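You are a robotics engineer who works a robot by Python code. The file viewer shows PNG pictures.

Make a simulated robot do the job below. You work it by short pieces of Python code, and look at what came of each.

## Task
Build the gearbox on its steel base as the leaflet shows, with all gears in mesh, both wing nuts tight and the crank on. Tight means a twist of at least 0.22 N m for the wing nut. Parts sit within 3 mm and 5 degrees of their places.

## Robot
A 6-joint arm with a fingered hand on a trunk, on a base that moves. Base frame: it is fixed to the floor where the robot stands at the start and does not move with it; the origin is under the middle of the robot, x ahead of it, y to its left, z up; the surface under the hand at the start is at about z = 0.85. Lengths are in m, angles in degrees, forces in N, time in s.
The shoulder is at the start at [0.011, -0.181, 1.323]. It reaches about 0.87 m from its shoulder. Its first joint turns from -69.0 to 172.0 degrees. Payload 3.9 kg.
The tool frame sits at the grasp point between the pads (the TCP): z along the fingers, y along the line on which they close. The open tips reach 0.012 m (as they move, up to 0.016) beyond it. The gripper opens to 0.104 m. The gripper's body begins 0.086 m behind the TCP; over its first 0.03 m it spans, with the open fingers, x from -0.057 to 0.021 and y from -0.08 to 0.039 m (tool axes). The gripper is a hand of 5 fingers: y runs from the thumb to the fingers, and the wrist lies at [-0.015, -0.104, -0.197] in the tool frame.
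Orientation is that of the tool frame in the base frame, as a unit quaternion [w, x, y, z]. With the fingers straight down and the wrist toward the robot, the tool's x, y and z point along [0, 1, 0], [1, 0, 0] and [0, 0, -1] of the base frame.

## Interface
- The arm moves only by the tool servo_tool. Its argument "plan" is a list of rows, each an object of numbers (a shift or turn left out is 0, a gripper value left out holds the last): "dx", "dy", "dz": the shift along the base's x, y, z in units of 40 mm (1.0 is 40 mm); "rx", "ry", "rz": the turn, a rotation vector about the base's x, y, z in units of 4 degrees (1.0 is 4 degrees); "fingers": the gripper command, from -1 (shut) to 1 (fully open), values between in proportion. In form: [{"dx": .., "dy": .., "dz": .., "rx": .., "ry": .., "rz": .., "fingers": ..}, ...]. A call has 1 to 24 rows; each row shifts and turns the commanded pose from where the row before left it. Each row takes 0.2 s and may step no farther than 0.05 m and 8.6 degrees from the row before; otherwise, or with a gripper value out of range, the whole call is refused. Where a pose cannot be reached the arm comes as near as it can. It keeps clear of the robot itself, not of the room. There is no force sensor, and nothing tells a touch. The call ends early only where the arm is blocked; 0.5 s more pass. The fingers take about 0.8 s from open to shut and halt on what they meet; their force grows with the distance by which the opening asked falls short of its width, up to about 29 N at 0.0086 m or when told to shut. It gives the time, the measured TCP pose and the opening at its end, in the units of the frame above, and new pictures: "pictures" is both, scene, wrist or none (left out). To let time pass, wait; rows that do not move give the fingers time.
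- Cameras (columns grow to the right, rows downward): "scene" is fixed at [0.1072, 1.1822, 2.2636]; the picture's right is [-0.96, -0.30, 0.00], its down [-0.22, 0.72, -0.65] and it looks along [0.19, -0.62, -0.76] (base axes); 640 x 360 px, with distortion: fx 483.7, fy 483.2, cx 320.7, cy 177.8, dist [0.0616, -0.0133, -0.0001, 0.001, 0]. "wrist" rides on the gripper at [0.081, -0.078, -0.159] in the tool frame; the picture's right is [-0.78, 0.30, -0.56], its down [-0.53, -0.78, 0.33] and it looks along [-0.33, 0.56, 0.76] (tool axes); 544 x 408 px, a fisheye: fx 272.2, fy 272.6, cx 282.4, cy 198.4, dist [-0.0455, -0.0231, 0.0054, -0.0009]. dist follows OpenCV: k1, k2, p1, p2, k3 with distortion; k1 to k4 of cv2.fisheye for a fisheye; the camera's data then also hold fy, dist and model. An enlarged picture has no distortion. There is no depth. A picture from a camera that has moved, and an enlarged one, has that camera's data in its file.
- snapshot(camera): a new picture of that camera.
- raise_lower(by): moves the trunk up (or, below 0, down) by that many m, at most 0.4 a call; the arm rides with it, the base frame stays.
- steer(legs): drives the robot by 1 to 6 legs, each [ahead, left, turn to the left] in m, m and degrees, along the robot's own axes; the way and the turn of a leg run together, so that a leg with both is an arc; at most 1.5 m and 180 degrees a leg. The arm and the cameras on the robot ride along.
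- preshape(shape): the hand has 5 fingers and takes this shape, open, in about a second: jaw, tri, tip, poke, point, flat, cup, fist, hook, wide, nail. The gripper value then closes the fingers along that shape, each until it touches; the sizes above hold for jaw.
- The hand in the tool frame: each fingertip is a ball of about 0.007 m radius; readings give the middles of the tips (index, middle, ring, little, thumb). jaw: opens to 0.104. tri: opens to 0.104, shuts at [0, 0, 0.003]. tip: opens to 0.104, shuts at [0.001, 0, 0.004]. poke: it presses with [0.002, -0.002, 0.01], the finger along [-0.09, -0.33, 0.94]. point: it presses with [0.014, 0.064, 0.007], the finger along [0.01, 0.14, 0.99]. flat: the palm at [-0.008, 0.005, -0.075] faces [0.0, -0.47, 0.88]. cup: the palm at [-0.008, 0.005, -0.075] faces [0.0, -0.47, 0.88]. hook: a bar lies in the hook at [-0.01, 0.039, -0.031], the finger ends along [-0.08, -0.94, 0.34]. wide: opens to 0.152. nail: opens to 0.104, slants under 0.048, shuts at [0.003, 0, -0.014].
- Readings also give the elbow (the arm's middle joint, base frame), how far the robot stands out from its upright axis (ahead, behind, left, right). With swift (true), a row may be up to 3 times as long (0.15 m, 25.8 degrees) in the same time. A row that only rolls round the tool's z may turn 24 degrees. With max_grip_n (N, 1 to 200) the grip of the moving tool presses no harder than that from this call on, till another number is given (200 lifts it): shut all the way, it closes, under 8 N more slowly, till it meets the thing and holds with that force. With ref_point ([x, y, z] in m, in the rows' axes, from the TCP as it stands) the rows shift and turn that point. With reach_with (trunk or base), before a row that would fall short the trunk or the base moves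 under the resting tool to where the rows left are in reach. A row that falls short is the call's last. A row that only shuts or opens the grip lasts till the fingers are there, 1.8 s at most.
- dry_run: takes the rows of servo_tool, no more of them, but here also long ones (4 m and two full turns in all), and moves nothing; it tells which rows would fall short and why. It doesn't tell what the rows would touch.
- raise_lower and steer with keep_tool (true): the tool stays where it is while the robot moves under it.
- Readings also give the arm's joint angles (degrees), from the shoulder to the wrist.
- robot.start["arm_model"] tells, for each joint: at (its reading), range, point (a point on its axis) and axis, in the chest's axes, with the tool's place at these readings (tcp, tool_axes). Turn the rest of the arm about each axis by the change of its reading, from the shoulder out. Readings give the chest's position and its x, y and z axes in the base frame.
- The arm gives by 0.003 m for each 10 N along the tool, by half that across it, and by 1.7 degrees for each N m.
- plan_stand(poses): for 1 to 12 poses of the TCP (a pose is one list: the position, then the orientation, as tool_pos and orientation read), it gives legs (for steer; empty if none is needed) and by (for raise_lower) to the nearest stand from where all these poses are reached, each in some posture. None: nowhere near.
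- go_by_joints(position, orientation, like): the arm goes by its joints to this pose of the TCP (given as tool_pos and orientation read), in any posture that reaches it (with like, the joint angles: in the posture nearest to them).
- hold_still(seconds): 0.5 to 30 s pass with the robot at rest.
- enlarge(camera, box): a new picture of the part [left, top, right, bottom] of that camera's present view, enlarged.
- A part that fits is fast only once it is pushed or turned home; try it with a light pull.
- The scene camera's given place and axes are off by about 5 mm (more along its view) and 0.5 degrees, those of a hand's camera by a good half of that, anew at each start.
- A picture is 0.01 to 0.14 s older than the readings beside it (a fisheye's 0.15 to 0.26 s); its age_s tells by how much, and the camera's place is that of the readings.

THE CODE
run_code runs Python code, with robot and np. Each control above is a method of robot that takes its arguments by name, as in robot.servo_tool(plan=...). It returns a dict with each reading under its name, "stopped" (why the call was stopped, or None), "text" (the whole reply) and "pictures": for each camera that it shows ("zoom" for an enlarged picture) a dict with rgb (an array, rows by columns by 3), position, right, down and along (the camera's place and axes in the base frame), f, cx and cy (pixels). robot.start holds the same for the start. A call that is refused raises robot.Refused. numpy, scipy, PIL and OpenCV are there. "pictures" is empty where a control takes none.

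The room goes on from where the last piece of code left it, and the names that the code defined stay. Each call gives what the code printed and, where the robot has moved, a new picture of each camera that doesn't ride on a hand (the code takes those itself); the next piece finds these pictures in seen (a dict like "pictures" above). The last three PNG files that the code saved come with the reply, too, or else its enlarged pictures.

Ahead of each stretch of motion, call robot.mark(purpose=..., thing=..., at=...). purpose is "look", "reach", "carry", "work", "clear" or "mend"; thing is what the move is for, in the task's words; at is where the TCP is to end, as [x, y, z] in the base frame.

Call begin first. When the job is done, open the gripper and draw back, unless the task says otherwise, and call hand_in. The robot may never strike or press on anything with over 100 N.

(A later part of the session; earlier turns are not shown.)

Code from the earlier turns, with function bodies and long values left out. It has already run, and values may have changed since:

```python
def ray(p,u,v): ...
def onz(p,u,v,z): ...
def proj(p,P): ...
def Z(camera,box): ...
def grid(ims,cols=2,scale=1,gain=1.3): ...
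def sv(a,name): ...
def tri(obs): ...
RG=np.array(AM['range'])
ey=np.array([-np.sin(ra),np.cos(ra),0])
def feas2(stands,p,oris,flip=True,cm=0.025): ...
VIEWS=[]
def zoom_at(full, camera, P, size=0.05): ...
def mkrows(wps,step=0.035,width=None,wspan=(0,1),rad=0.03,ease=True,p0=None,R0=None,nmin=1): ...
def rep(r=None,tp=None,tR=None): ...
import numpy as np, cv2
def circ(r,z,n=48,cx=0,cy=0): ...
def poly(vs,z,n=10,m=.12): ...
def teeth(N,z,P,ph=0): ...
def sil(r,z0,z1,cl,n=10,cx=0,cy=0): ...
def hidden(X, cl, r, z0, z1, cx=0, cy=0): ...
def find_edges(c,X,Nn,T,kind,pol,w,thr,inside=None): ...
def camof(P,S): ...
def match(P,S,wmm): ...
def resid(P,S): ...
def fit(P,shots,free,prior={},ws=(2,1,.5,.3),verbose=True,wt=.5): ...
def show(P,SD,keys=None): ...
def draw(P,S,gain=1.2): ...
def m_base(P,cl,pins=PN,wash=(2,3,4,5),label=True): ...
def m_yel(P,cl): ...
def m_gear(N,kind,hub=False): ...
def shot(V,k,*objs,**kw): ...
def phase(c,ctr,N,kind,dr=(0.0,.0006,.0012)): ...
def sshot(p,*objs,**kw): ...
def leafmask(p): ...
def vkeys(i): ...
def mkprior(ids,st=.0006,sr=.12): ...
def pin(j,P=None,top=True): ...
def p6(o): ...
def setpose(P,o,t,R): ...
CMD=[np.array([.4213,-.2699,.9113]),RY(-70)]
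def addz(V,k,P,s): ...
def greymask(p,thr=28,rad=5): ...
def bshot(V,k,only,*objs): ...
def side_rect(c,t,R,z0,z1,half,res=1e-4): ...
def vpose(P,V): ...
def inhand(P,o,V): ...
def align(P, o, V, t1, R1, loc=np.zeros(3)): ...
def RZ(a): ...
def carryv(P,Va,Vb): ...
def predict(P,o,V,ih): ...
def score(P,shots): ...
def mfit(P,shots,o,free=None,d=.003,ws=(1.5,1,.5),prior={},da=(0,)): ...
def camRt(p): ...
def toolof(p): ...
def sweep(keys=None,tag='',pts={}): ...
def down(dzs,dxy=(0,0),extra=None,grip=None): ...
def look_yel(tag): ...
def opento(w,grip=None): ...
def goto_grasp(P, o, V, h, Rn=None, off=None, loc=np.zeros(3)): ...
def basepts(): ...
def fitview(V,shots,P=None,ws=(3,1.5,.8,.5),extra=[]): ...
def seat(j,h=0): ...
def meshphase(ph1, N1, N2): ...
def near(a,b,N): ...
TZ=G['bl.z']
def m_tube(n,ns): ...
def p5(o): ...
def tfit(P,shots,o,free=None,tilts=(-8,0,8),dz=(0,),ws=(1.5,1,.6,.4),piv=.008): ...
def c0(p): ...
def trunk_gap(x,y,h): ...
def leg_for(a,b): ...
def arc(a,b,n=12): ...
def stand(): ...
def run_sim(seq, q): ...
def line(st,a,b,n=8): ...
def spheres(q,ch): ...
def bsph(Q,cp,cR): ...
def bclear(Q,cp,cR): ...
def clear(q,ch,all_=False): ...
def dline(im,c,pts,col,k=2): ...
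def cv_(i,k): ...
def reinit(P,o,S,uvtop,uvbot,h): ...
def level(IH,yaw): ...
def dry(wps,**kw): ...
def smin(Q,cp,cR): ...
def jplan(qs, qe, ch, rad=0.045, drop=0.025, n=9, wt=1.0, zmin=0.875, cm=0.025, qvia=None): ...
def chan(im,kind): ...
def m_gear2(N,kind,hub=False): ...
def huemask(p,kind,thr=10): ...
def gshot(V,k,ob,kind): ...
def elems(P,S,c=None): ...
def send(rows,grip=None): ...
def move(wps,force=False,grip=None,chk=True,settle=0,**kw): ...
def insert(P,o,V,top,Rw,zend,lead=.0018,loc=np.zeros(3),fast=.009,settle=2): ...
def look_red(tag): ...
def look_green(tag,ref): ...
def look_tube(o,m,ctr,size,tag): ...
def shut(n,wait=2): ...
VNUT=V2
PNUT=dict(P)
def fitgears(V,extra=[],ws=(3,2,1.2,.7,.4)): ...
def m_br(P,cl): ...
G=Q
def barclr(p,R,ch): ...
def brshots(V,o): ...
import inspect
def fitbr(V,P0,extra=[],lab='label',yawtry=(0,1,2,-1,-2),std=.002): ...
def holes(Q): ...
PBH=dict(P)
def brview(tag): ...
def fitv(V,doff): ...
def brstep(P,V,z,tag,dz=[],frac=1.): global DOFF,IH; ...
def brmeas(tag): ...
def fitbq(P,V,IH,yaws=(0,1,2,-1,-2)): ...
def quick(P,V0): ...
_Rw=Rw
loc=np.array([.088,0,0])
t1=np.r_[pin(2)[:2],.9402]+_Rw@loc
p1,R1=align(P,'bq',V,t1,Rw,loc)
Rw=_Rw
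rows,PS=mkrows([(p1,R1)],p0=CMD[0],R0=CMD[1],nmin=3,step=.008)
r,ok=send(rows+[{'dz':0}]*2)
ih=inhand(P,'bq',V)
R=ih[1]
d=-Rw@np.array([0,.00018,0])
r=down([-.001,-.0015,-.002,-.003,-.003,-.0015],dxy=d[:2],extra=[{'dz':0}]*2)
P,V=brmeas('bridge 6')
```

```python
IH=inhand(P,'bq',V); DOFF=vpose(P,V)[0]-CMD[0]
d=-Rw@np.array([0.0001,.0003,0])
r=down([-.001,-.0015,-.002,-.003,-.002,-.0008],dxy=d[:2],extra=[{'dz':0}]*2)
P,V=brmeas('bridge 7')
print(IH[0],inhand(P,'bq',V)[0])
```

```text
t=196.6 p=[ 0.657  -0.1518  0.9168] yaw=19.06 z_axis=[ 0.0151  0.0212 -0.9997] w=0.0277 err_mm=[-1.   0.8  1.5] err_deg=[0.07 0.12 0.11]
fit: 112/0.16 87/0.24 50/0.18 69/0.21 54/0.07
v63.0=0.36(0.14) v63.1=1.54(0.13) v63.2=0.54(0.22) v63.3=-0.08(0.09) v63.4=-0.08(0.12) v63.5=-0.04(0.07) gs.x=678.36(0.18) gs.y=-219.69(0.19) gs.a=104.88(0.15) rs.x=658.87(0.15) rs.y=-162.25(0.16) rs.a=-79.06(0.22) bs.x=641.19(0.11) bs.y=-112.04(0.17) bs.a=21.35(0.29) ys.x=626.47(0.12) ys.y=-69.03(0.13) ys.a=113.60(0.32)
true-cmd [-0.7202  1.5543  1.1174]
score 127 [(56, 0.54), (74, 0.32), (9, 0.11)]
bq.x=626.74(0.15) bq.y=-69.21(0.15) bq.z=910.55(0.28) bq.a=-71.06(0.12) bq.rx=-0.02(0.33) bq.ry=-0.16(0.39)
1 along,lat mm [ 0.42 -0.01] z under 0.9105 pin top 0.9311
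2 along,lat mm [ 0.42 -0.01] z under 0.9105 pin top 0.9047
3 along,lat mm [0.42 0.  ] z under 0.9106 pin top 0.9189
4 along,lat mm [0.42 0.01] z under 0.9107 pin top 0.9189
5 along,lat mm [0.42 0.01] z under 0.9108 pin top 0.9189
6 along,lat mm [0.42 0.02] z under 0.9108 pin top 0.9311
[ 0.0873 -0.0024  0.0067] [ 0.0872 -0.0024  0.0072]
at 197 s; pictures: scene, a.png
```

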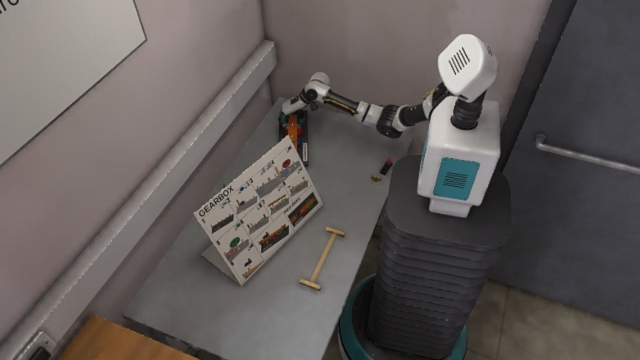

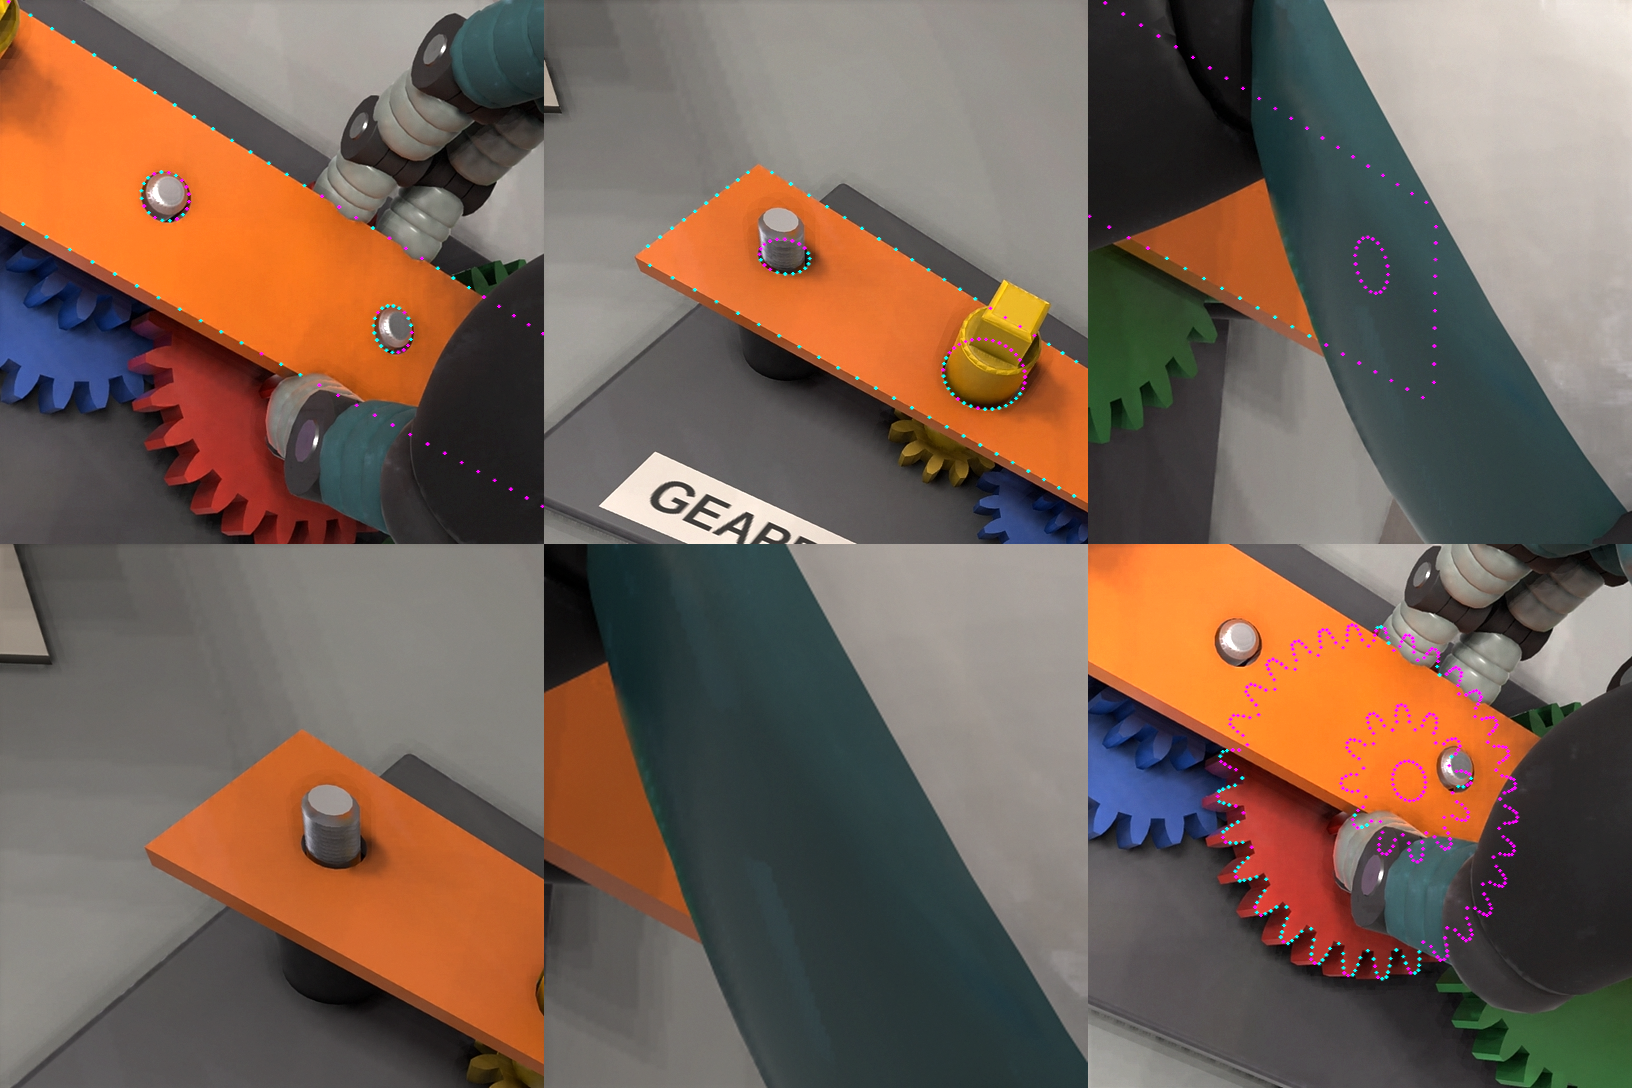

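```python
PB7,VB7=dict(P),V
for k in ('x','y','z','a','rx','ry'): G['bq.'+k]=P['bq.'+k]
addz(V,'stud',pin(1)-[0,0,.006],.012)
addz(V,'nut2',[0.8055,0.185,0.858],.035)
SCN=robot.snapshot(camera='scene')['pictures']['scene']
l1=Z('scene',[225,200,325,290])
l2=Z('scene',[228,240,278,288])
ims=[V['z']['stud']['rgb'],V['z']['nut2']['rgb'],VIEWS[1]['z']['nut1']['rgb'],VNUT['z']['nut1']['rgb'],l1['rgb'],l2['rgb']]
print([i.shape for i in ims])
sv(grid(ims,3),'a.png')
for v in VIEWS:
    ks=[k for k in v['z'] if 'nut' in k or 'crank' in k or 'leaf' in k]
    if ks: print(v['id'],v['tag'],ks,np.round(v['full']['position'],3))
```

```text
[(544, 544, 3), (544, 544, 3), (544, 544, 3), (544, 544, 3), (358, 640, 3), (358, 640, 3)]
0 start ['nut1', 'crank'] [ 0.309 -0.068  1.225]
1 standA ['nut1', 'crank'] [0.314 0.163 1.225]
5 yellow over pin2 ['nut2'] [ 0.526 -0.017  1.132]
17 Pm ['nut2'] [0.549 0.025 1.064]
18 Pm at B ['nut2'] [0.548 0.025 1.064]
19 over tall ['nut2'] [0.666 0.095 1.015]
46 grip sleeve 2 ['nut1'] [ 0.314 -0.011  1.053]
53 bridge hover ['nut2'] [ 0.554 -0.1    1.124]
63 bridge 7 ['nut2'] [ 0.555 -0.105  1.075]
at 197 s; pictures: a.png
```

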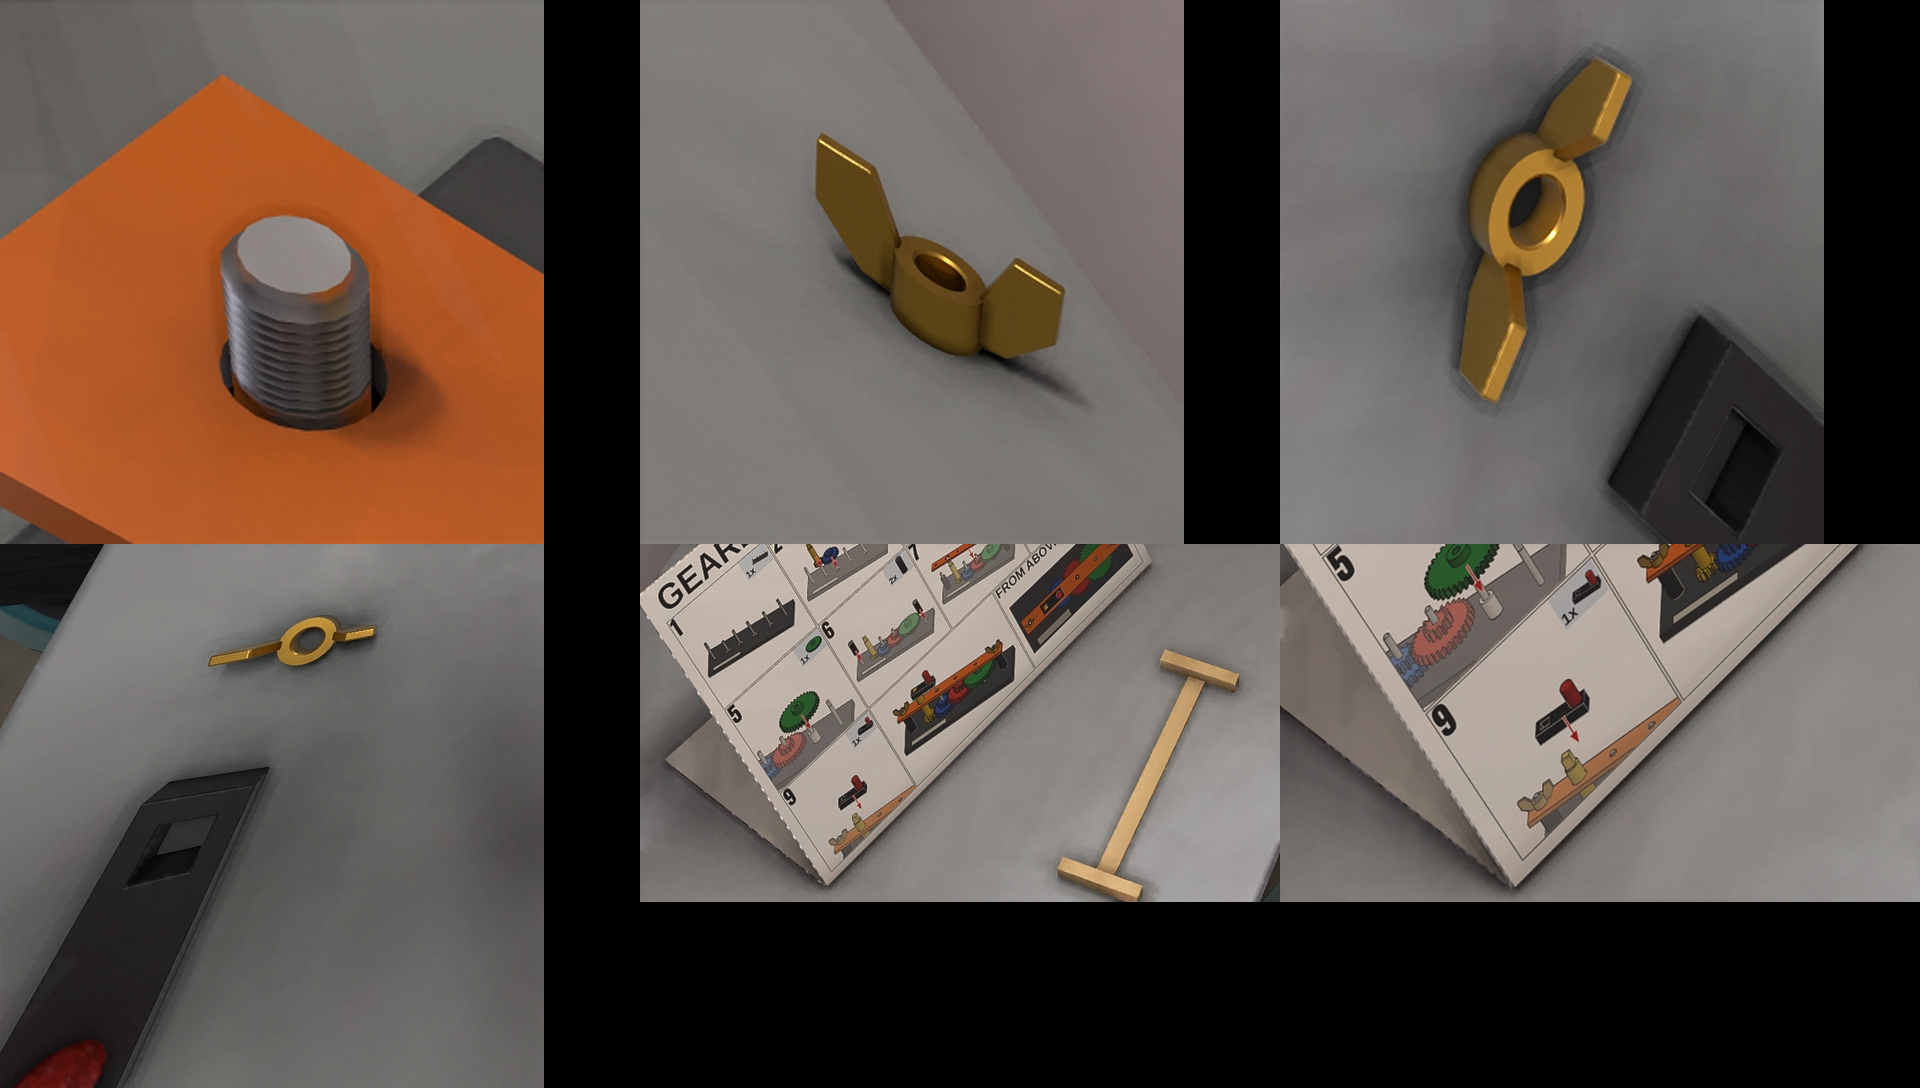

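```python
l1=Z('scene',[270,165,325,200]); l2=Z('scene',[275,190,330,230]); l3=Z('scene',[250,215,305,255])
ims=[cv2.resize(l['rgb'],None,fx=1.5,fy=1.5,interpolation=cv2.INTER_CUBIC) for l in (l1,l2,l3)]
sv(grid(ims,2),'a.png')
print(VIEWS[0]['z'].keys(), VIEWS[1]['z'].keys())
```

```text
dict_keys(['blue', 'short', 'green', 'yel', 'tall', 'nut1', 'crank', 'red', 'sl1', 'sl2', 'p12', 'p34', 'p56', 'label']) dict_keys(['blue', 'short', 'green', 'yel', 'tall', 'nut1', 'crank', 'red', 'sl1', 'sl2', 'p12', 'p34', 'p56', 'label', 'br'])
at 197 s; pictures: a.png
```

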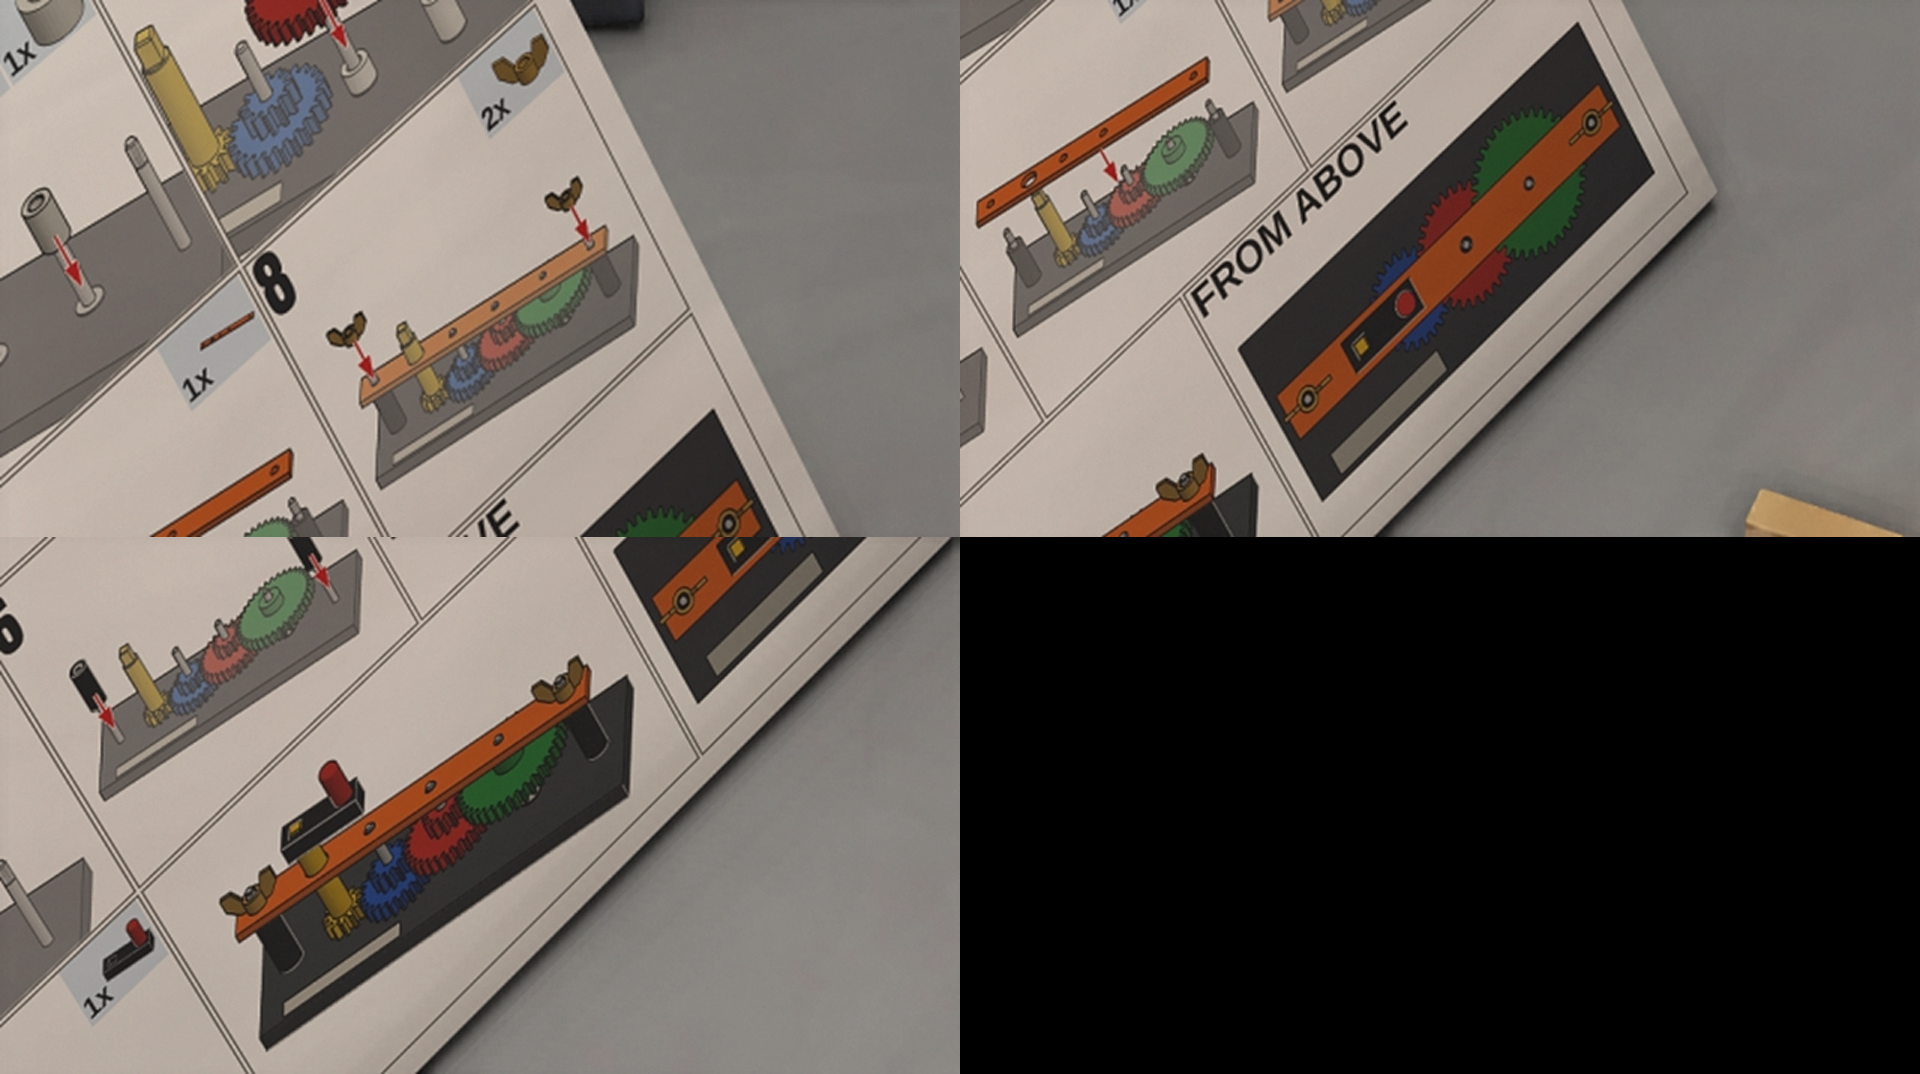

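```python
print(PNUT.get('v46.0'),[k for k in G if k.startswith('v')][:60])
ims=[VIEWS[i]['z']['nut2']['rgb'] for i in (5,17,19,53)]+[VIEWS[0]['z']['nut1']['rgb'],VIEWS[1]['z']['crank']['rgb']]
sv(grid(ims,3),'a.png')
```

```text
-0.0004039248875031265 ['v0.1', 'v0.2', 'v0.3', 'v0.4', 'v0.5', 'v2.0', 'v2.1', 'v2.5', 'v3.0', 'v3.1', 'v3.2', 'v0.0', 'v1.0', 'v1.1', 'v1.2', 'v1.3', 'v1.4', 'v1.5', 'v2.2', 'v2.3', 'v2.4', 'v3.3', 'v3.4', 'v3.5', 'v5.0', 'v5.1', 'v5.2', 'v5.3', 'v5.4', 'v5.5']
at 197 s; pictures: a.png
```

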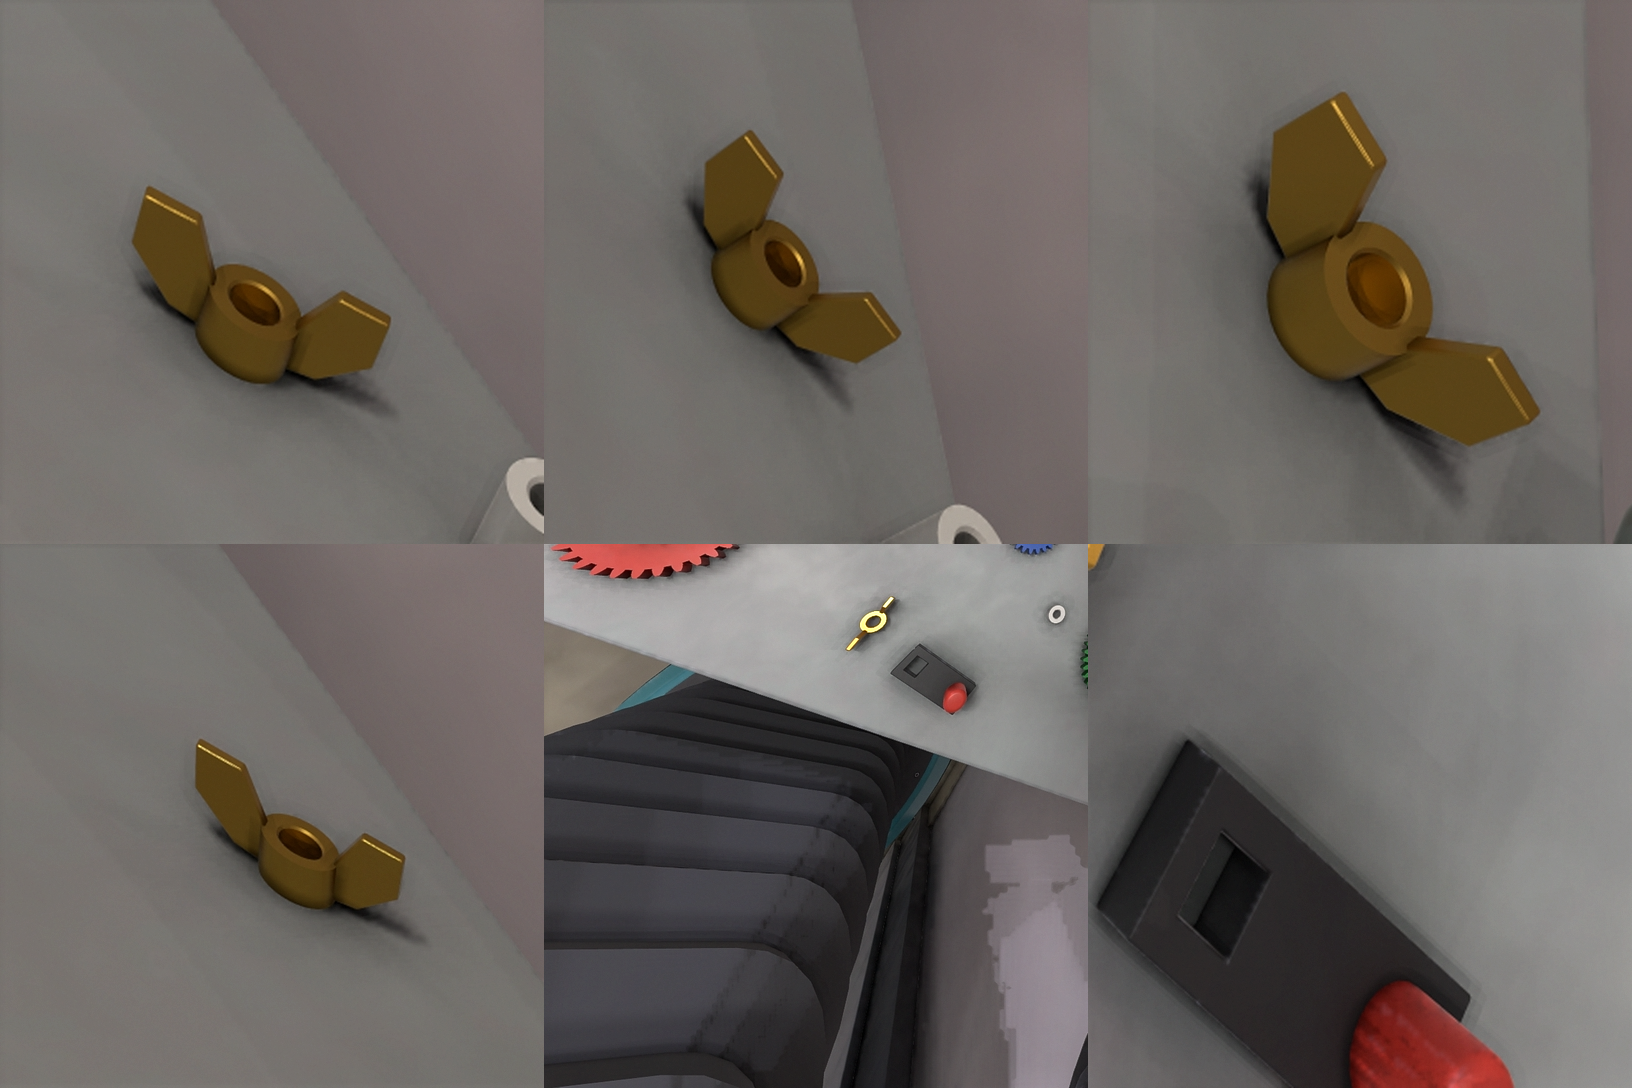

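```python
NP=dict(nro=.008,nri=.0042,nh=.0105,nt=.0028,nAz=.001,nBr=.013,nBz=.003,nCr=.021,nCz=.012,nDr=.022,nDz=.021,nEr=.014,nEz=.021,nFr=.007)
def m_nut(kind='yel',thr=4,inner=True):
  def m(P,cl):
    ro,h,t=P['nro'],P['nh'],P['nt']/2
    vs=np.array([[ro,P['nAz']],[P['nBr'],P['nBz']],[P['nCr'],P['nCz']],[P['nDr'],P['nDz']],[P['nEr'],P['nEz']],[P['nFr'],h]])
    E=[]; fy=np.sign(cl[1])
    def inside(Q):   # points inside the nut (slightly shrunk)
        r=np.hypot(Q[...,0],Q[...,1]); b=(r<ro-.0002)&(Q[...,2]>.0002)&(Q[...,2]<h-.0002)
        w=(np.abs(Q[...,1])<t-.0001); ax=np.abs(Q[...,0]); vv=np.r_[vs,vs[:1]]
        for a,c in zip(vv,vv[1:]):
            d=(c-a)/np.linalg.norm(c-a); w&=((ax-a[0])*d[1]-(Q[...,2]-a[1])*d[0])<-.0002
        return b|w
    def free(X,N,front_only=False):
        def f():
            Y=X+N*(0 if front_only else .0007); u=cl-Y; u/=np.linalg.norm(u,axis=1)[:,None]
            s=np.arange(.0006 if front_only else -.05,.05,.0004)
            return ~inside(Y[:,None]+u[:,None]*s[None,:,None]).any(1)
        return f
    for sg in (1,-1):
        for i in range(5):
            a,b=vs[i],vs[i+1]; n=[4,7,7,6,7][i]; f=np.linspace(.18,.82,n)[:,None]; q=a+(b-a)*f; d=(b-a)/np.linalg.norm(b-a); nn=np.array([d[1]*sg,0,-d[0]])
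            X=np.c_[q[:,0]*sg,np.zeros(n),q[:,1]]; sv_=(cl-X.mean(0))@nn>0
            if abs(cl[1])>t: X[:,1]=(-fy if sv_ else fy)*t
            N=np.tile(nn,(n,1)); T=np.tile([d[0]*sg,0,d[1]],(n,1))
            u=cl-X.mean(0); N2=np.cross(T[0],u); N2/=np.linalg.norm(N2); cen=np.array([.015*sg,0,.012]); N2*=np.sign(N2@(X.mean(0)-cen)); N=np.tile(N2,(n,1))
            E.append(dict(name='w%d%d'%(sg,i),g=(X,N),T=T,kind=kind,pol=1,thr=thr,vis=free(X,N)))
    u=cl[:2]/np.linalg.norm(cl[:2]); ca=ro/np.linalg.norm(cl[:2])
    g=circ(ro,h,40); gb=circ(ro,.0004,40); gi=circ(P['nri'],h,24); gs=sil(ro,.002,h-.002,cl,5)
    f1=free(*g); f2=free(*gb)
    E+=[dict(name='top',g=g,kind=kind,pol=1,thr=thr,vis=lambda:f1()&(g[1][:,:2]@u<ca-.15)),dict(name='bot',g=gb,kind=kind,pol=1,thr=thr,vis=lambda:f2()&(gb[1][:,:2]@u>ca+.15)),
        dict(name='sil',g=gs,sil=True,kind=kind,pol=1,thr=thr,vis=free(*gs))]
    if inner: E.append(dict(name='in',g=gi,kind='lum',pol=0,thr=3,vis=free(*gi,front_only=True)))
    return E
  return m
N1=('n1',m_nut()); N2=('n2',m_nut())
P=dict(G); P.update(NP)
for k,v in list(PBH.items())+list(PB7.items())+list(PNUT.items()):
    if k.startswith(('v53.','v63.','v46.')): P[k]=v
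P.update({'n2.x':.8055,'n2.y':.185,'n2.z':TZ,'n2.a':np.arctan2(.201-.169,.793-.819),'n1.x':.276,'n1.y':-.027,'n1.z':TZ})
def tips2(V,k,px,P):
    S=shot(V,k); c=camof(P,S); return [onz(c,p,TZ+.021) for p in px]
a,b=tips2(VIEWS[1],'nut1',[(340,70),(210,395)],P); print(a,b); P['n1.a']=np.arctan2(*(a-b)[1::-1]); P['n1.x'],P['n1.y']=((a+b)/2)[:2]
sh2=[shot(i,'nut2',N2) for i in (5,19,53,63,17)]; sh1=[shot(1,'nut1',N1),shot(46,'nut1',N1),shot(0,'nut1',N1)]
sv(grid([draw(P,s) for s in sh2[:4]+sh1[:2]],3),'a.png')
```

```text
Traceback (most recent call last):
  File "code134", line 43, in <module>
    a,b=tips2(VIEWS[1],'nut1',[(340,70),(210,395)],P); print(a,b); P['n1.a']=np.arctan2(*(a-b)[1::-1]); P['n1.x'],P['n1.y']=((a+b)/2)[:2]
        ~~~~~^^^^^^^^^^^^^^^^^^^^^^^^^^^^^^^^^^^^^^^^
  File "code134", line 42, in tips2
    S=shot(V,k); c=camof(P,S); return [onz(c,p,TZ+.021) for p in px]
                                       ~~~^^^^^^^^^^^^^
TypeError: onz() missing 1 required positional argument: 'z'
at 197 s; pictures: none, as the robot has not moved
```

```python
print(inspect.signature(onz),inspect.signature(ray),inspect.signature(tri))
def tips2(V,k,px,P,z=TZ+.021):
    S=shot(V,k); c=camof(P,S); return [onz(c,p[0],p[1],z) for p in px]
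a,b=tips2(VIEWS[1],'nut1',[(340,70),(210,395)],P); print(a,b); P['n1.a']=np.arctan2(*(a-b)[1::-1]); P['n1.x'],P['n1.y']=((a+b)/2)[:2]
sh2=[shot(i,'nut2',N2) for i in (5,19,53,63,17)]; sh1=[shot(1,'nut1',N1),shot(46,'nut1',N1),shot(0,'nut1',N1)]
sv(grid([draw(P,s) for s in sh2[:4]+sh1[:2]],3),'a.png')
```

```text
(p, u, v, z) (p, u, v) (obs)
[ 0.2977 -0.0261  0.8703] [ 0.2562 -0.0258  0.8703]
at 197 s; pictures: a.png
```

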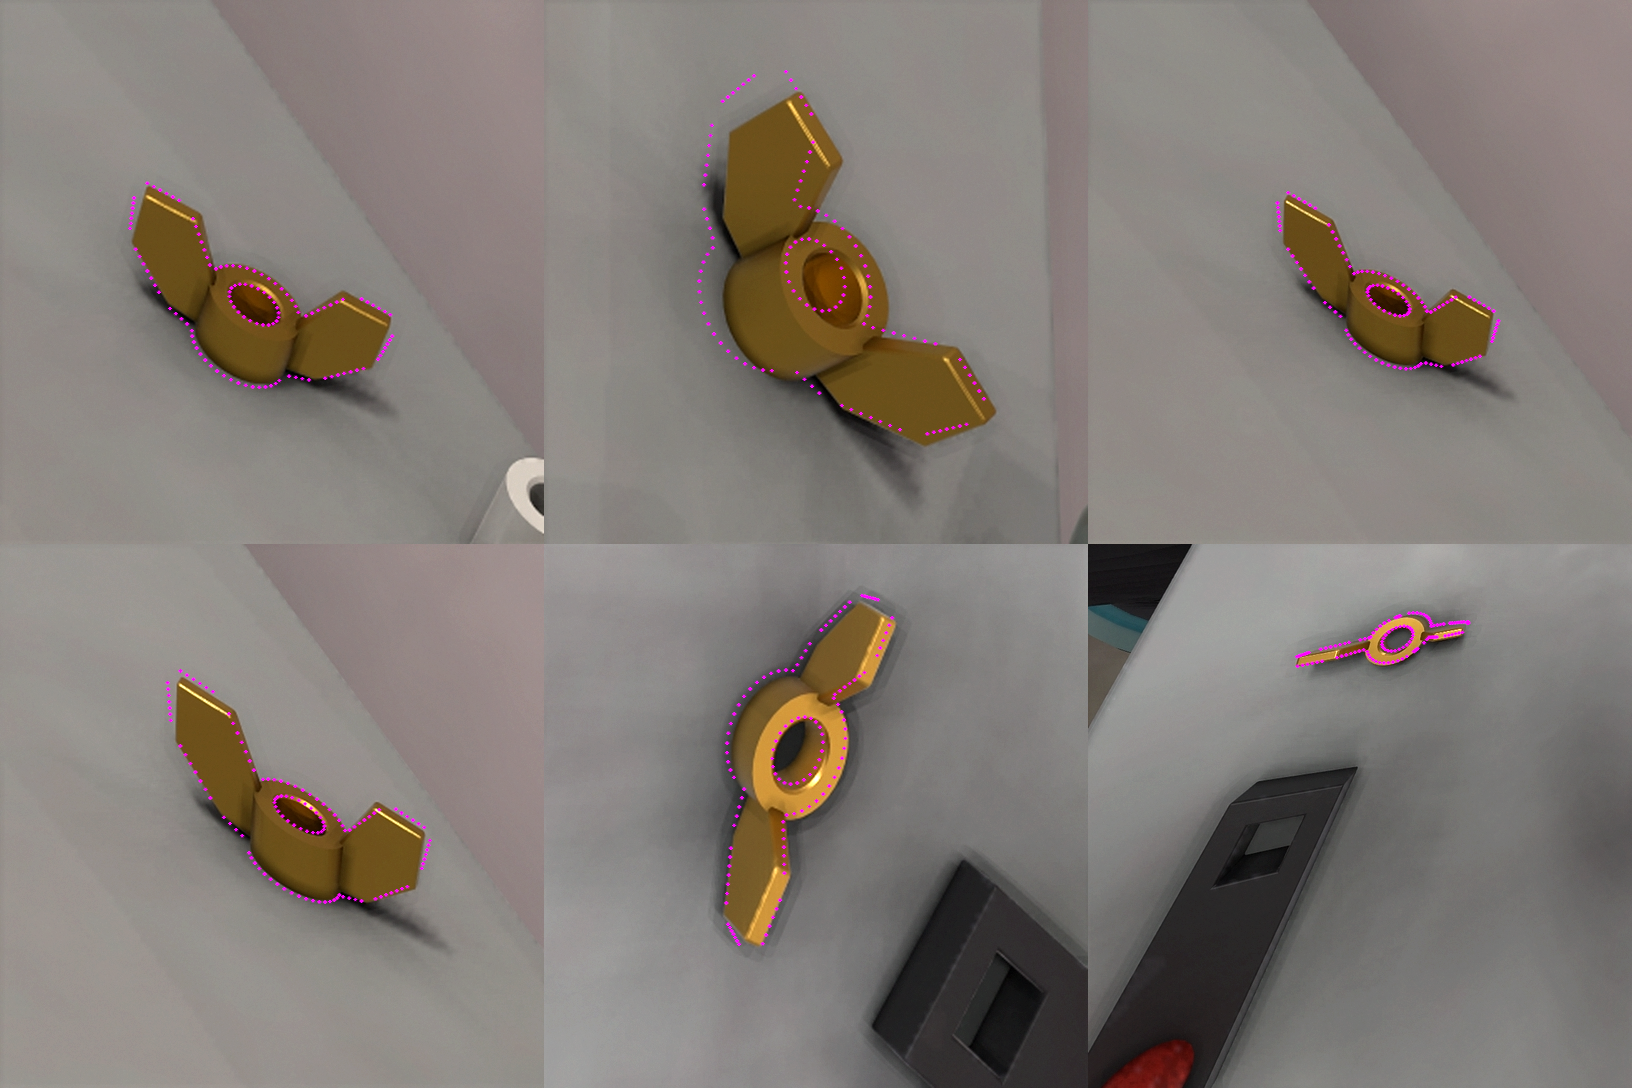

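```python
fr=['n1.x','n1.y','n1.a','n2.x','n2.y','n2.a','n2.z']+list(NP)
pr={k:(NP[k],.002) for k in NP}; pr['n2.z']=(TZ,.001)
for i in (19,17,46):
    for j in range(3): fr.append('v%d.%d'%(i,j)); pr['v%d.%d'%(i,j)]=(P.get('v%d.%d'%(i,j),0),.0015)
for i in (1,5,53,63):
    for j in range(3): fr.append('v%d.%d'%(i,j)); pr['v%d.%d'%(i,j)]=(P.get('v%d.%d'%(i,j),0),.0004)
sh=sh2+sh1[:2]
P,SD=fit(P,sh,fr,pr,ws=(2.5,1.5,1,.6,.4)); show(P,SD)
sv(grid([draw(P,s) for s in sh2[:4]+sh1[:2]],3),'a.png')
```

```text
fit: 97/0.19 96/0.26 94/0.15 83/0.18 87/0.31 89/0.23 70/0.12
n1.x=276.44(0.39) n1.y=-27.06(0.43) n1.a=-2.17(0.24) n2.x=806.56(0.63) n2.y=185.82(0.62) n2.a=129.23(0.22) n2.z=849.25(0.61) nro=8.08(0.07) nri=4.32(0.05) nh=9.58(0.13) nt=2.76(0.17) nAz=1.51(0.20) nBr=12.83(0.29) nBz=2.30(0.25) nCr=20.56(0.12) nCz=10.15(0.24) nDr=20.63(0.12) nDz=19.69(0.21) nEr=12.02(0.16) nEz=19.70(0.21) nFr=6.94(0.15) v19.0=-2.48(0.54) v19.1=1.28(0.51) v19.2=0.23(0.56) v17.0=1.39(0.79) v17.1=-1.93(0.57) v17.2=0.28(0.68) v46.0=-0.32(0.50) v46.1=1.94(0.47) v46.2=0.74(1.35) v1.0=-0.35(0.39) v1.1=-1.43(0.39) v1.2=0.07(0.39) v5.0=0.43(0.31) v5.1=2.13(0.30) v5.2=-0.05(0.31) v53.0=1.73(0.29) v53.1=0.84(0.31) v53.2=-0.81(0.30) v63.0=0.43(0.29) v63.1=1.60(0.32) v63.2=0.65(0.28)
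at 197 s; pictures: a.png
```

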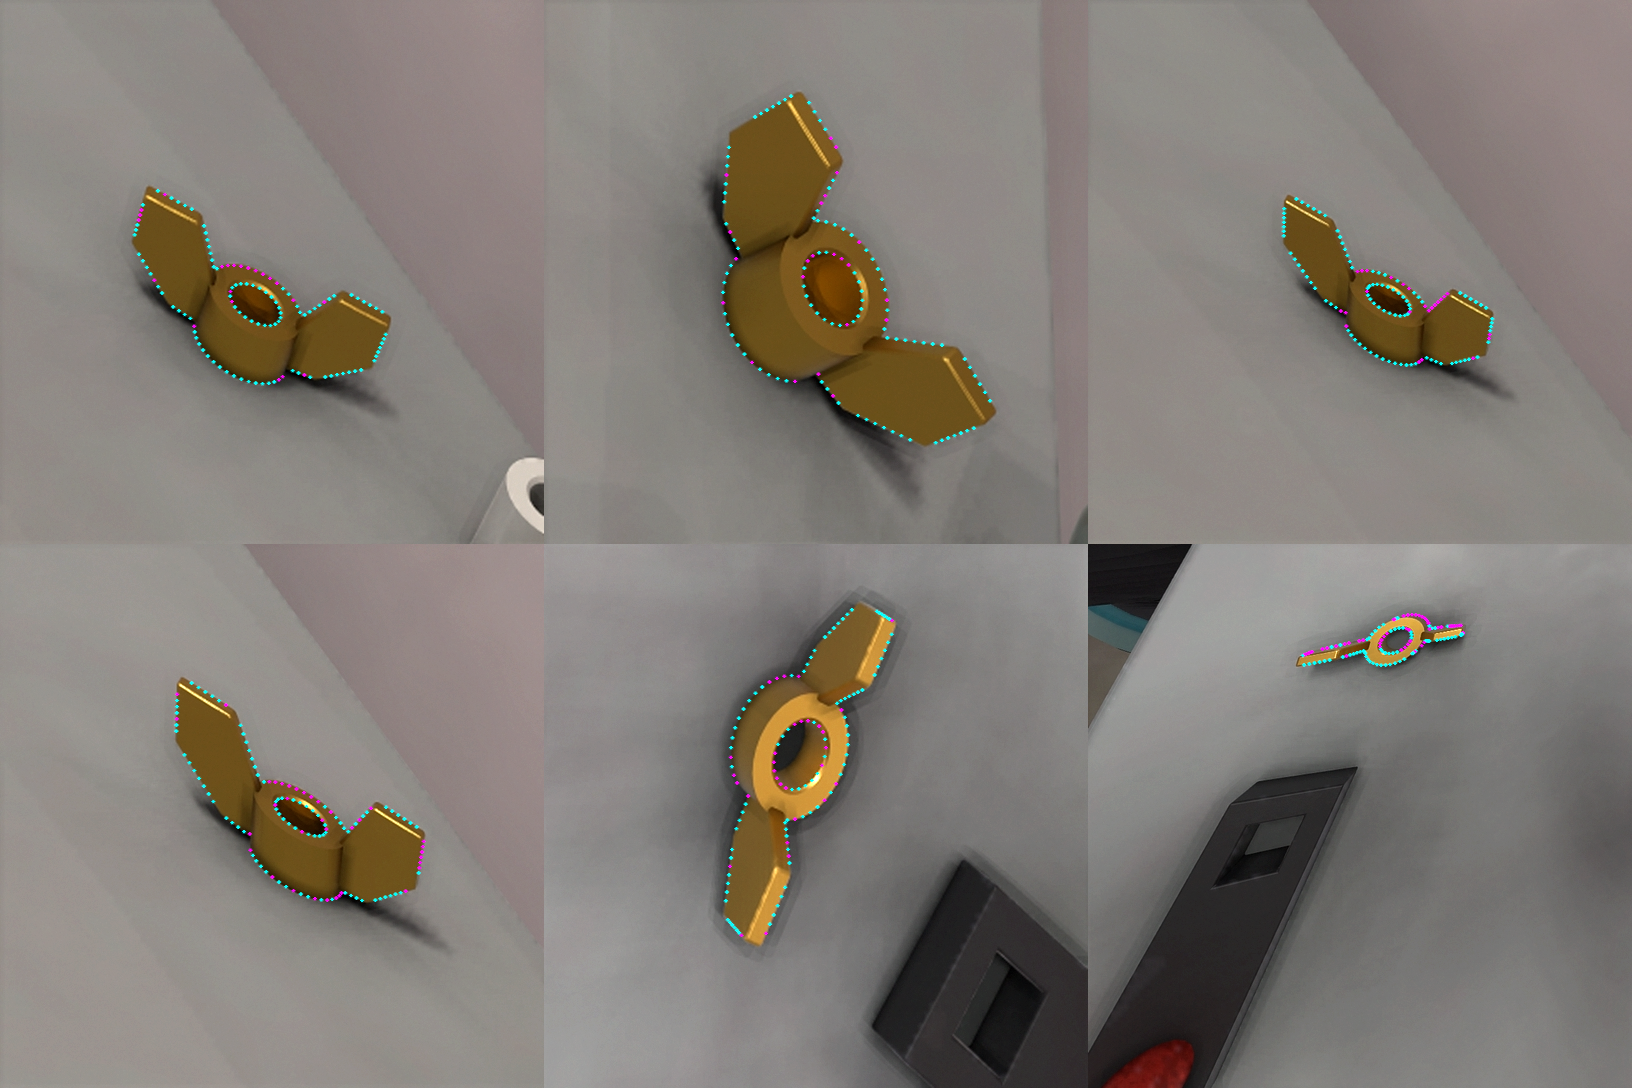

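```python
for k in list(NP)+['n1.x','n1.y','n1.z','n1.a','n2.x','n2.y','n2.z','n2.a']: G[k]=P[k]
PN12=dict(P)
print({k:round(G[k]*1e3,1) for k in ['shro','shh','taro','tah']})
```

```text
{'shro': np.float64(8.9), 'shh': np.float64(12.0), 'taro': 8.9, 'tah': np.float64(23.9)}
at 197 s; pictures: none, as the robot has not moved
```

```python
F=(0.055,0.1906,4.6,0)
yaws=np.arange(-120,161,5)
def ranges(ok):
    out=[];s=None
    for y,o in zip(list(yaws)+[999],list(ok)+[False]):
        if o and s is None: s=y
        if not o and s is not None: out.append((int(s),int(pv))); s=None
        pv=y
    return out
stands=[F]+[(x,y,h,dz) for dz in (0,-.08) for (x,y,h) in [(.055,.19,10),(.05,.21,20),(.05,.15,20),(.05,.28,20),(.045,.15,30),(.045,.22,30),(.055,.12,10),(.055,.26,4.6)]]
places={'nut1':[.2764,-.027,.863],'p1':[*pin(1)[:2],.935],'p6':[*pin(6)[:2],.935],'crank':[.25,-.10,.865]}
res={k:feas2(stands,p,[(y,0,0) for y in yaws],cm=.02)[0] for k,p in places.items()}
for i,s in enumerate(stands): print(s,round(trunk_gap(*s[:3]),3),{k:ranges(res[k][i]) for k in places})
print(RG)
```

```text
Traceback (most recent call last):
  File "code138", line 13, in <module>
    res={k:feas2(stands,p,[(y,0,0) for y in yaws],cm=.02)[0] for k,p in places.items()}
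           ~~~~~^^^^^^^^^^^^^^^^^^^^^^^^^^^^^^^^^^^^^^^^^
  File "code12", line 13, in feas2
    c=bclear(Q,cp,cR)
  File "code55", line 17, in bclear
    dx=-((S-DUCT)@ex); dz=np.maximum(np.maximum(1.005-S[...,2],S[...,2]-1.115),0)
         ~~~~~~~~^~~
ValueError: matmul: Input operand 1 has a mismatch in its core dimension 0, with gufunc signature (n?,k),(k,m?)->(n?,m?) (size 5 is different from 3)
at 197 s; pictures: none, as the robot has not moved
```

```python
import types,dis
def gl(co):
    s={i.argval for i in dis.get_instructions(co) if i.opname in('LOAD_GLOBAL','LOAD_NAME')}
    for c in co.co_consts:
        if isinstance(c,types.CodeType): s|=gl(c)
    return s
mine=set('w f r pts V P tp ims k ex pr fr o PV sh Rw IH t1 p1 R1 rows PS dz ok DOFF Pp Vv ih R Q Vq i _Rw loc d l1 l2 l3 v ks NP N1 N2 a b sh1 sh2 j F yaws stands places res s ranges holes quick fitv fitbr tips2 _f gl'.split())
for n,fn in list(globals().items()):
    if isinstance(fn,types.FunctionType) and fn.__globals__ is globals():
        u=gl(fn.__code__)&mine
        if u: print(n,u)
print(ey)
```

```text
bclear {'ex'}
look_yel {'IH'}
fitview {'DOFF'}
_cl {'ex'}
look_red {'IH'}
look_green {'IH'}
look_tube {'DOFF'}
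fitgears {'DOFF'}
brstep {'Rw'}
brmeas {'DOFF', 'holes', 'IH', 'fitv'}
ranges {'yaws'}
gl {'gl'}
[0.0837 0.9965 0.    ]
at 197 s; pictures: none, as the robot has not moved
```

```python
ex=np.array([ey[1],-ey[0],0.]); print(ex)
res={k:feas2(stands,p,[(y,0,0) for y in yaws],cm=.02)[0] for k,p in places.items()}
for i,s in enumerate(stands): print(s,round(trunk_gap(*s[:3]),3),{k:ranges(res[k][i]) for k in places})
print(RG)
```

```text
[ 0.9965 -0.0837  0.    ]
(0.055, 0.1906, 4.6, 0) 0.024 {'nut1': [(25, 60), (85, 125)], 'p1': [(15, 105), (125, 125)], 'p6': [(-70, 10)], 'crank': [(-20, -5), (140, 145)]}
(0.055, 0.19, 10, 0) 0.018 {'nut1': [(25, 40), (115, 140)], 'p1': [(0, 105)], 'p6': [(-80, 10)], 'crank': [(-30, -20), (160, 160)]}
(0.05, 0.21, 20, 0) 0.02 {'nut1': [(135, 160)], 'p1': [(0, 110)], 'p6': [(-90, 10)], 'crank': [(-55, -55)]}
(0.05, 0.15, 20, 0) 0.014 {'nut1': [(35, 40), (145, 150)], 'p1': [(0, 110)], 'p6': [(-90, 10)], 'crank': []}
(0.05, 0.28, 20, 0) 0.025 {'nut1': [(-65, -45)], 'p1': [(0, 110)], 'p6': [(-70, -5)], 'crank': [(-110, -95)]}
(0.045, 0.15, 30, 0) 0.008 {'nut1': [], 'p1': [(0, 125)], 'p6': [(-90, -25)], 'crank': []}
(0.045, 0.22, 30, 0) 0.014 {'nut1': [], 'p1': [(60, 125)], 'p6': [(-90, -10), (0, 10)], 'crank': [(-105, -85)]}
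(0.055, 0.12, 10, 0) 0.013 {'nut1': [(65, 120)], 'p1': [(35, 105)], 'p6': [(-90, 10)], 'crank': []}
(0.055, 0.26, 4.6, 0) 0.029 {'nut1': [(-20, 15), (90, 140)], 'p1': [(0, 110)], 'p6': [], 'crank': [(-105, -40), (120, 160)]}
(0.055, 0.19, 10, -0.08) 0.018 {'nut1': [(145, 150)], 'p1': [(30, 90)], 'p6': [(-90, 10)], 'crank': []}
(0.05, 0.21, 20, -0.08) 0.02 {'nut1': [], 'p1': [(0, 105)], 'p6': [(-90, 10)], 'crank': []}
(0.05, 0.15, 20, -0.08) 0.014 {'nut1': [], 'p1': [(15, 100)], 'p6': [(-90, 10)], 'crank': []}
(0.05, 0.28, 20, -0.08) 0.025 {'nut1': [], 'p1': [(45, 100)], 'p6': [(-85, 5)], 'crank': []}
(0.045, 0.15, 30, -0.08) 0.008 {'nut1': [], 'p1': [(0, 0), (75, 120)], 'p6': [(-90, -50)], 'crank': []}
(0.045, 0.22, 30, -0.08) 0.014 {'nut1': [], 'p1': [(85, 120)], 'p6': [(-90, -60)], 'crank': []}
(0.055, 0.12, 10, -0.08) 0.013 {'nut1': [], 'p1': [(50, 85)], 'p6': [(-90, 10)], 'crank': []}
(0.055, 0.26, 4.6, -0.08) 0.029 {'nut1': [(130, 150)], 'p1': [(10, 85)], 'p6': [(-65, -5)], 'crank': []}
[[ -66.  170.]
 [ -23.  147.]
 [   0.    0.]
 [   2.  144.]
 [-164.  164.]
 [-115.  115.]
 [-172.  172.]]
at 197 s; pictures: none, as the robot has not moved
```

```python
zc=zoom_at(SCN,'scene',[.255,-.08,.86],.07)
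print(zc['rgb'].shape)
def rectv(S,P,c,z,half=.07,n=560):
    cam=camof(P,S); g=(np.arange(n)-n/2+.5)/n*2*half
    X,Y=np.meshgrid(c[0]+g,c[1]-g); uv=proj(cam,np.c_[X.ravel(),Y.ravel(),np.full(X.size,z)]).astype(np.float32).reshape(n,n,2)
    return cv2.remap(S['p']['rgb'],uv[...,0],uv[...,1],cv2.INTER_LINEAR)
P=PN12
SC=[shot(0,'crank'),shot(0,'nut1'),shot(1,'crank'),shot(46,'nut1'),sshot(zc)]
ims=[SC[0]['p']['rgb'],zc['rgb']]+[rectv(s,P,(.255,-.085),TZ+.012) for s in SC[1:]]
sv(grid(ims,3,gain=1.8),'a.png')
```

```text
(358, 640, 3)
at 197 s; pictures: a.png
```

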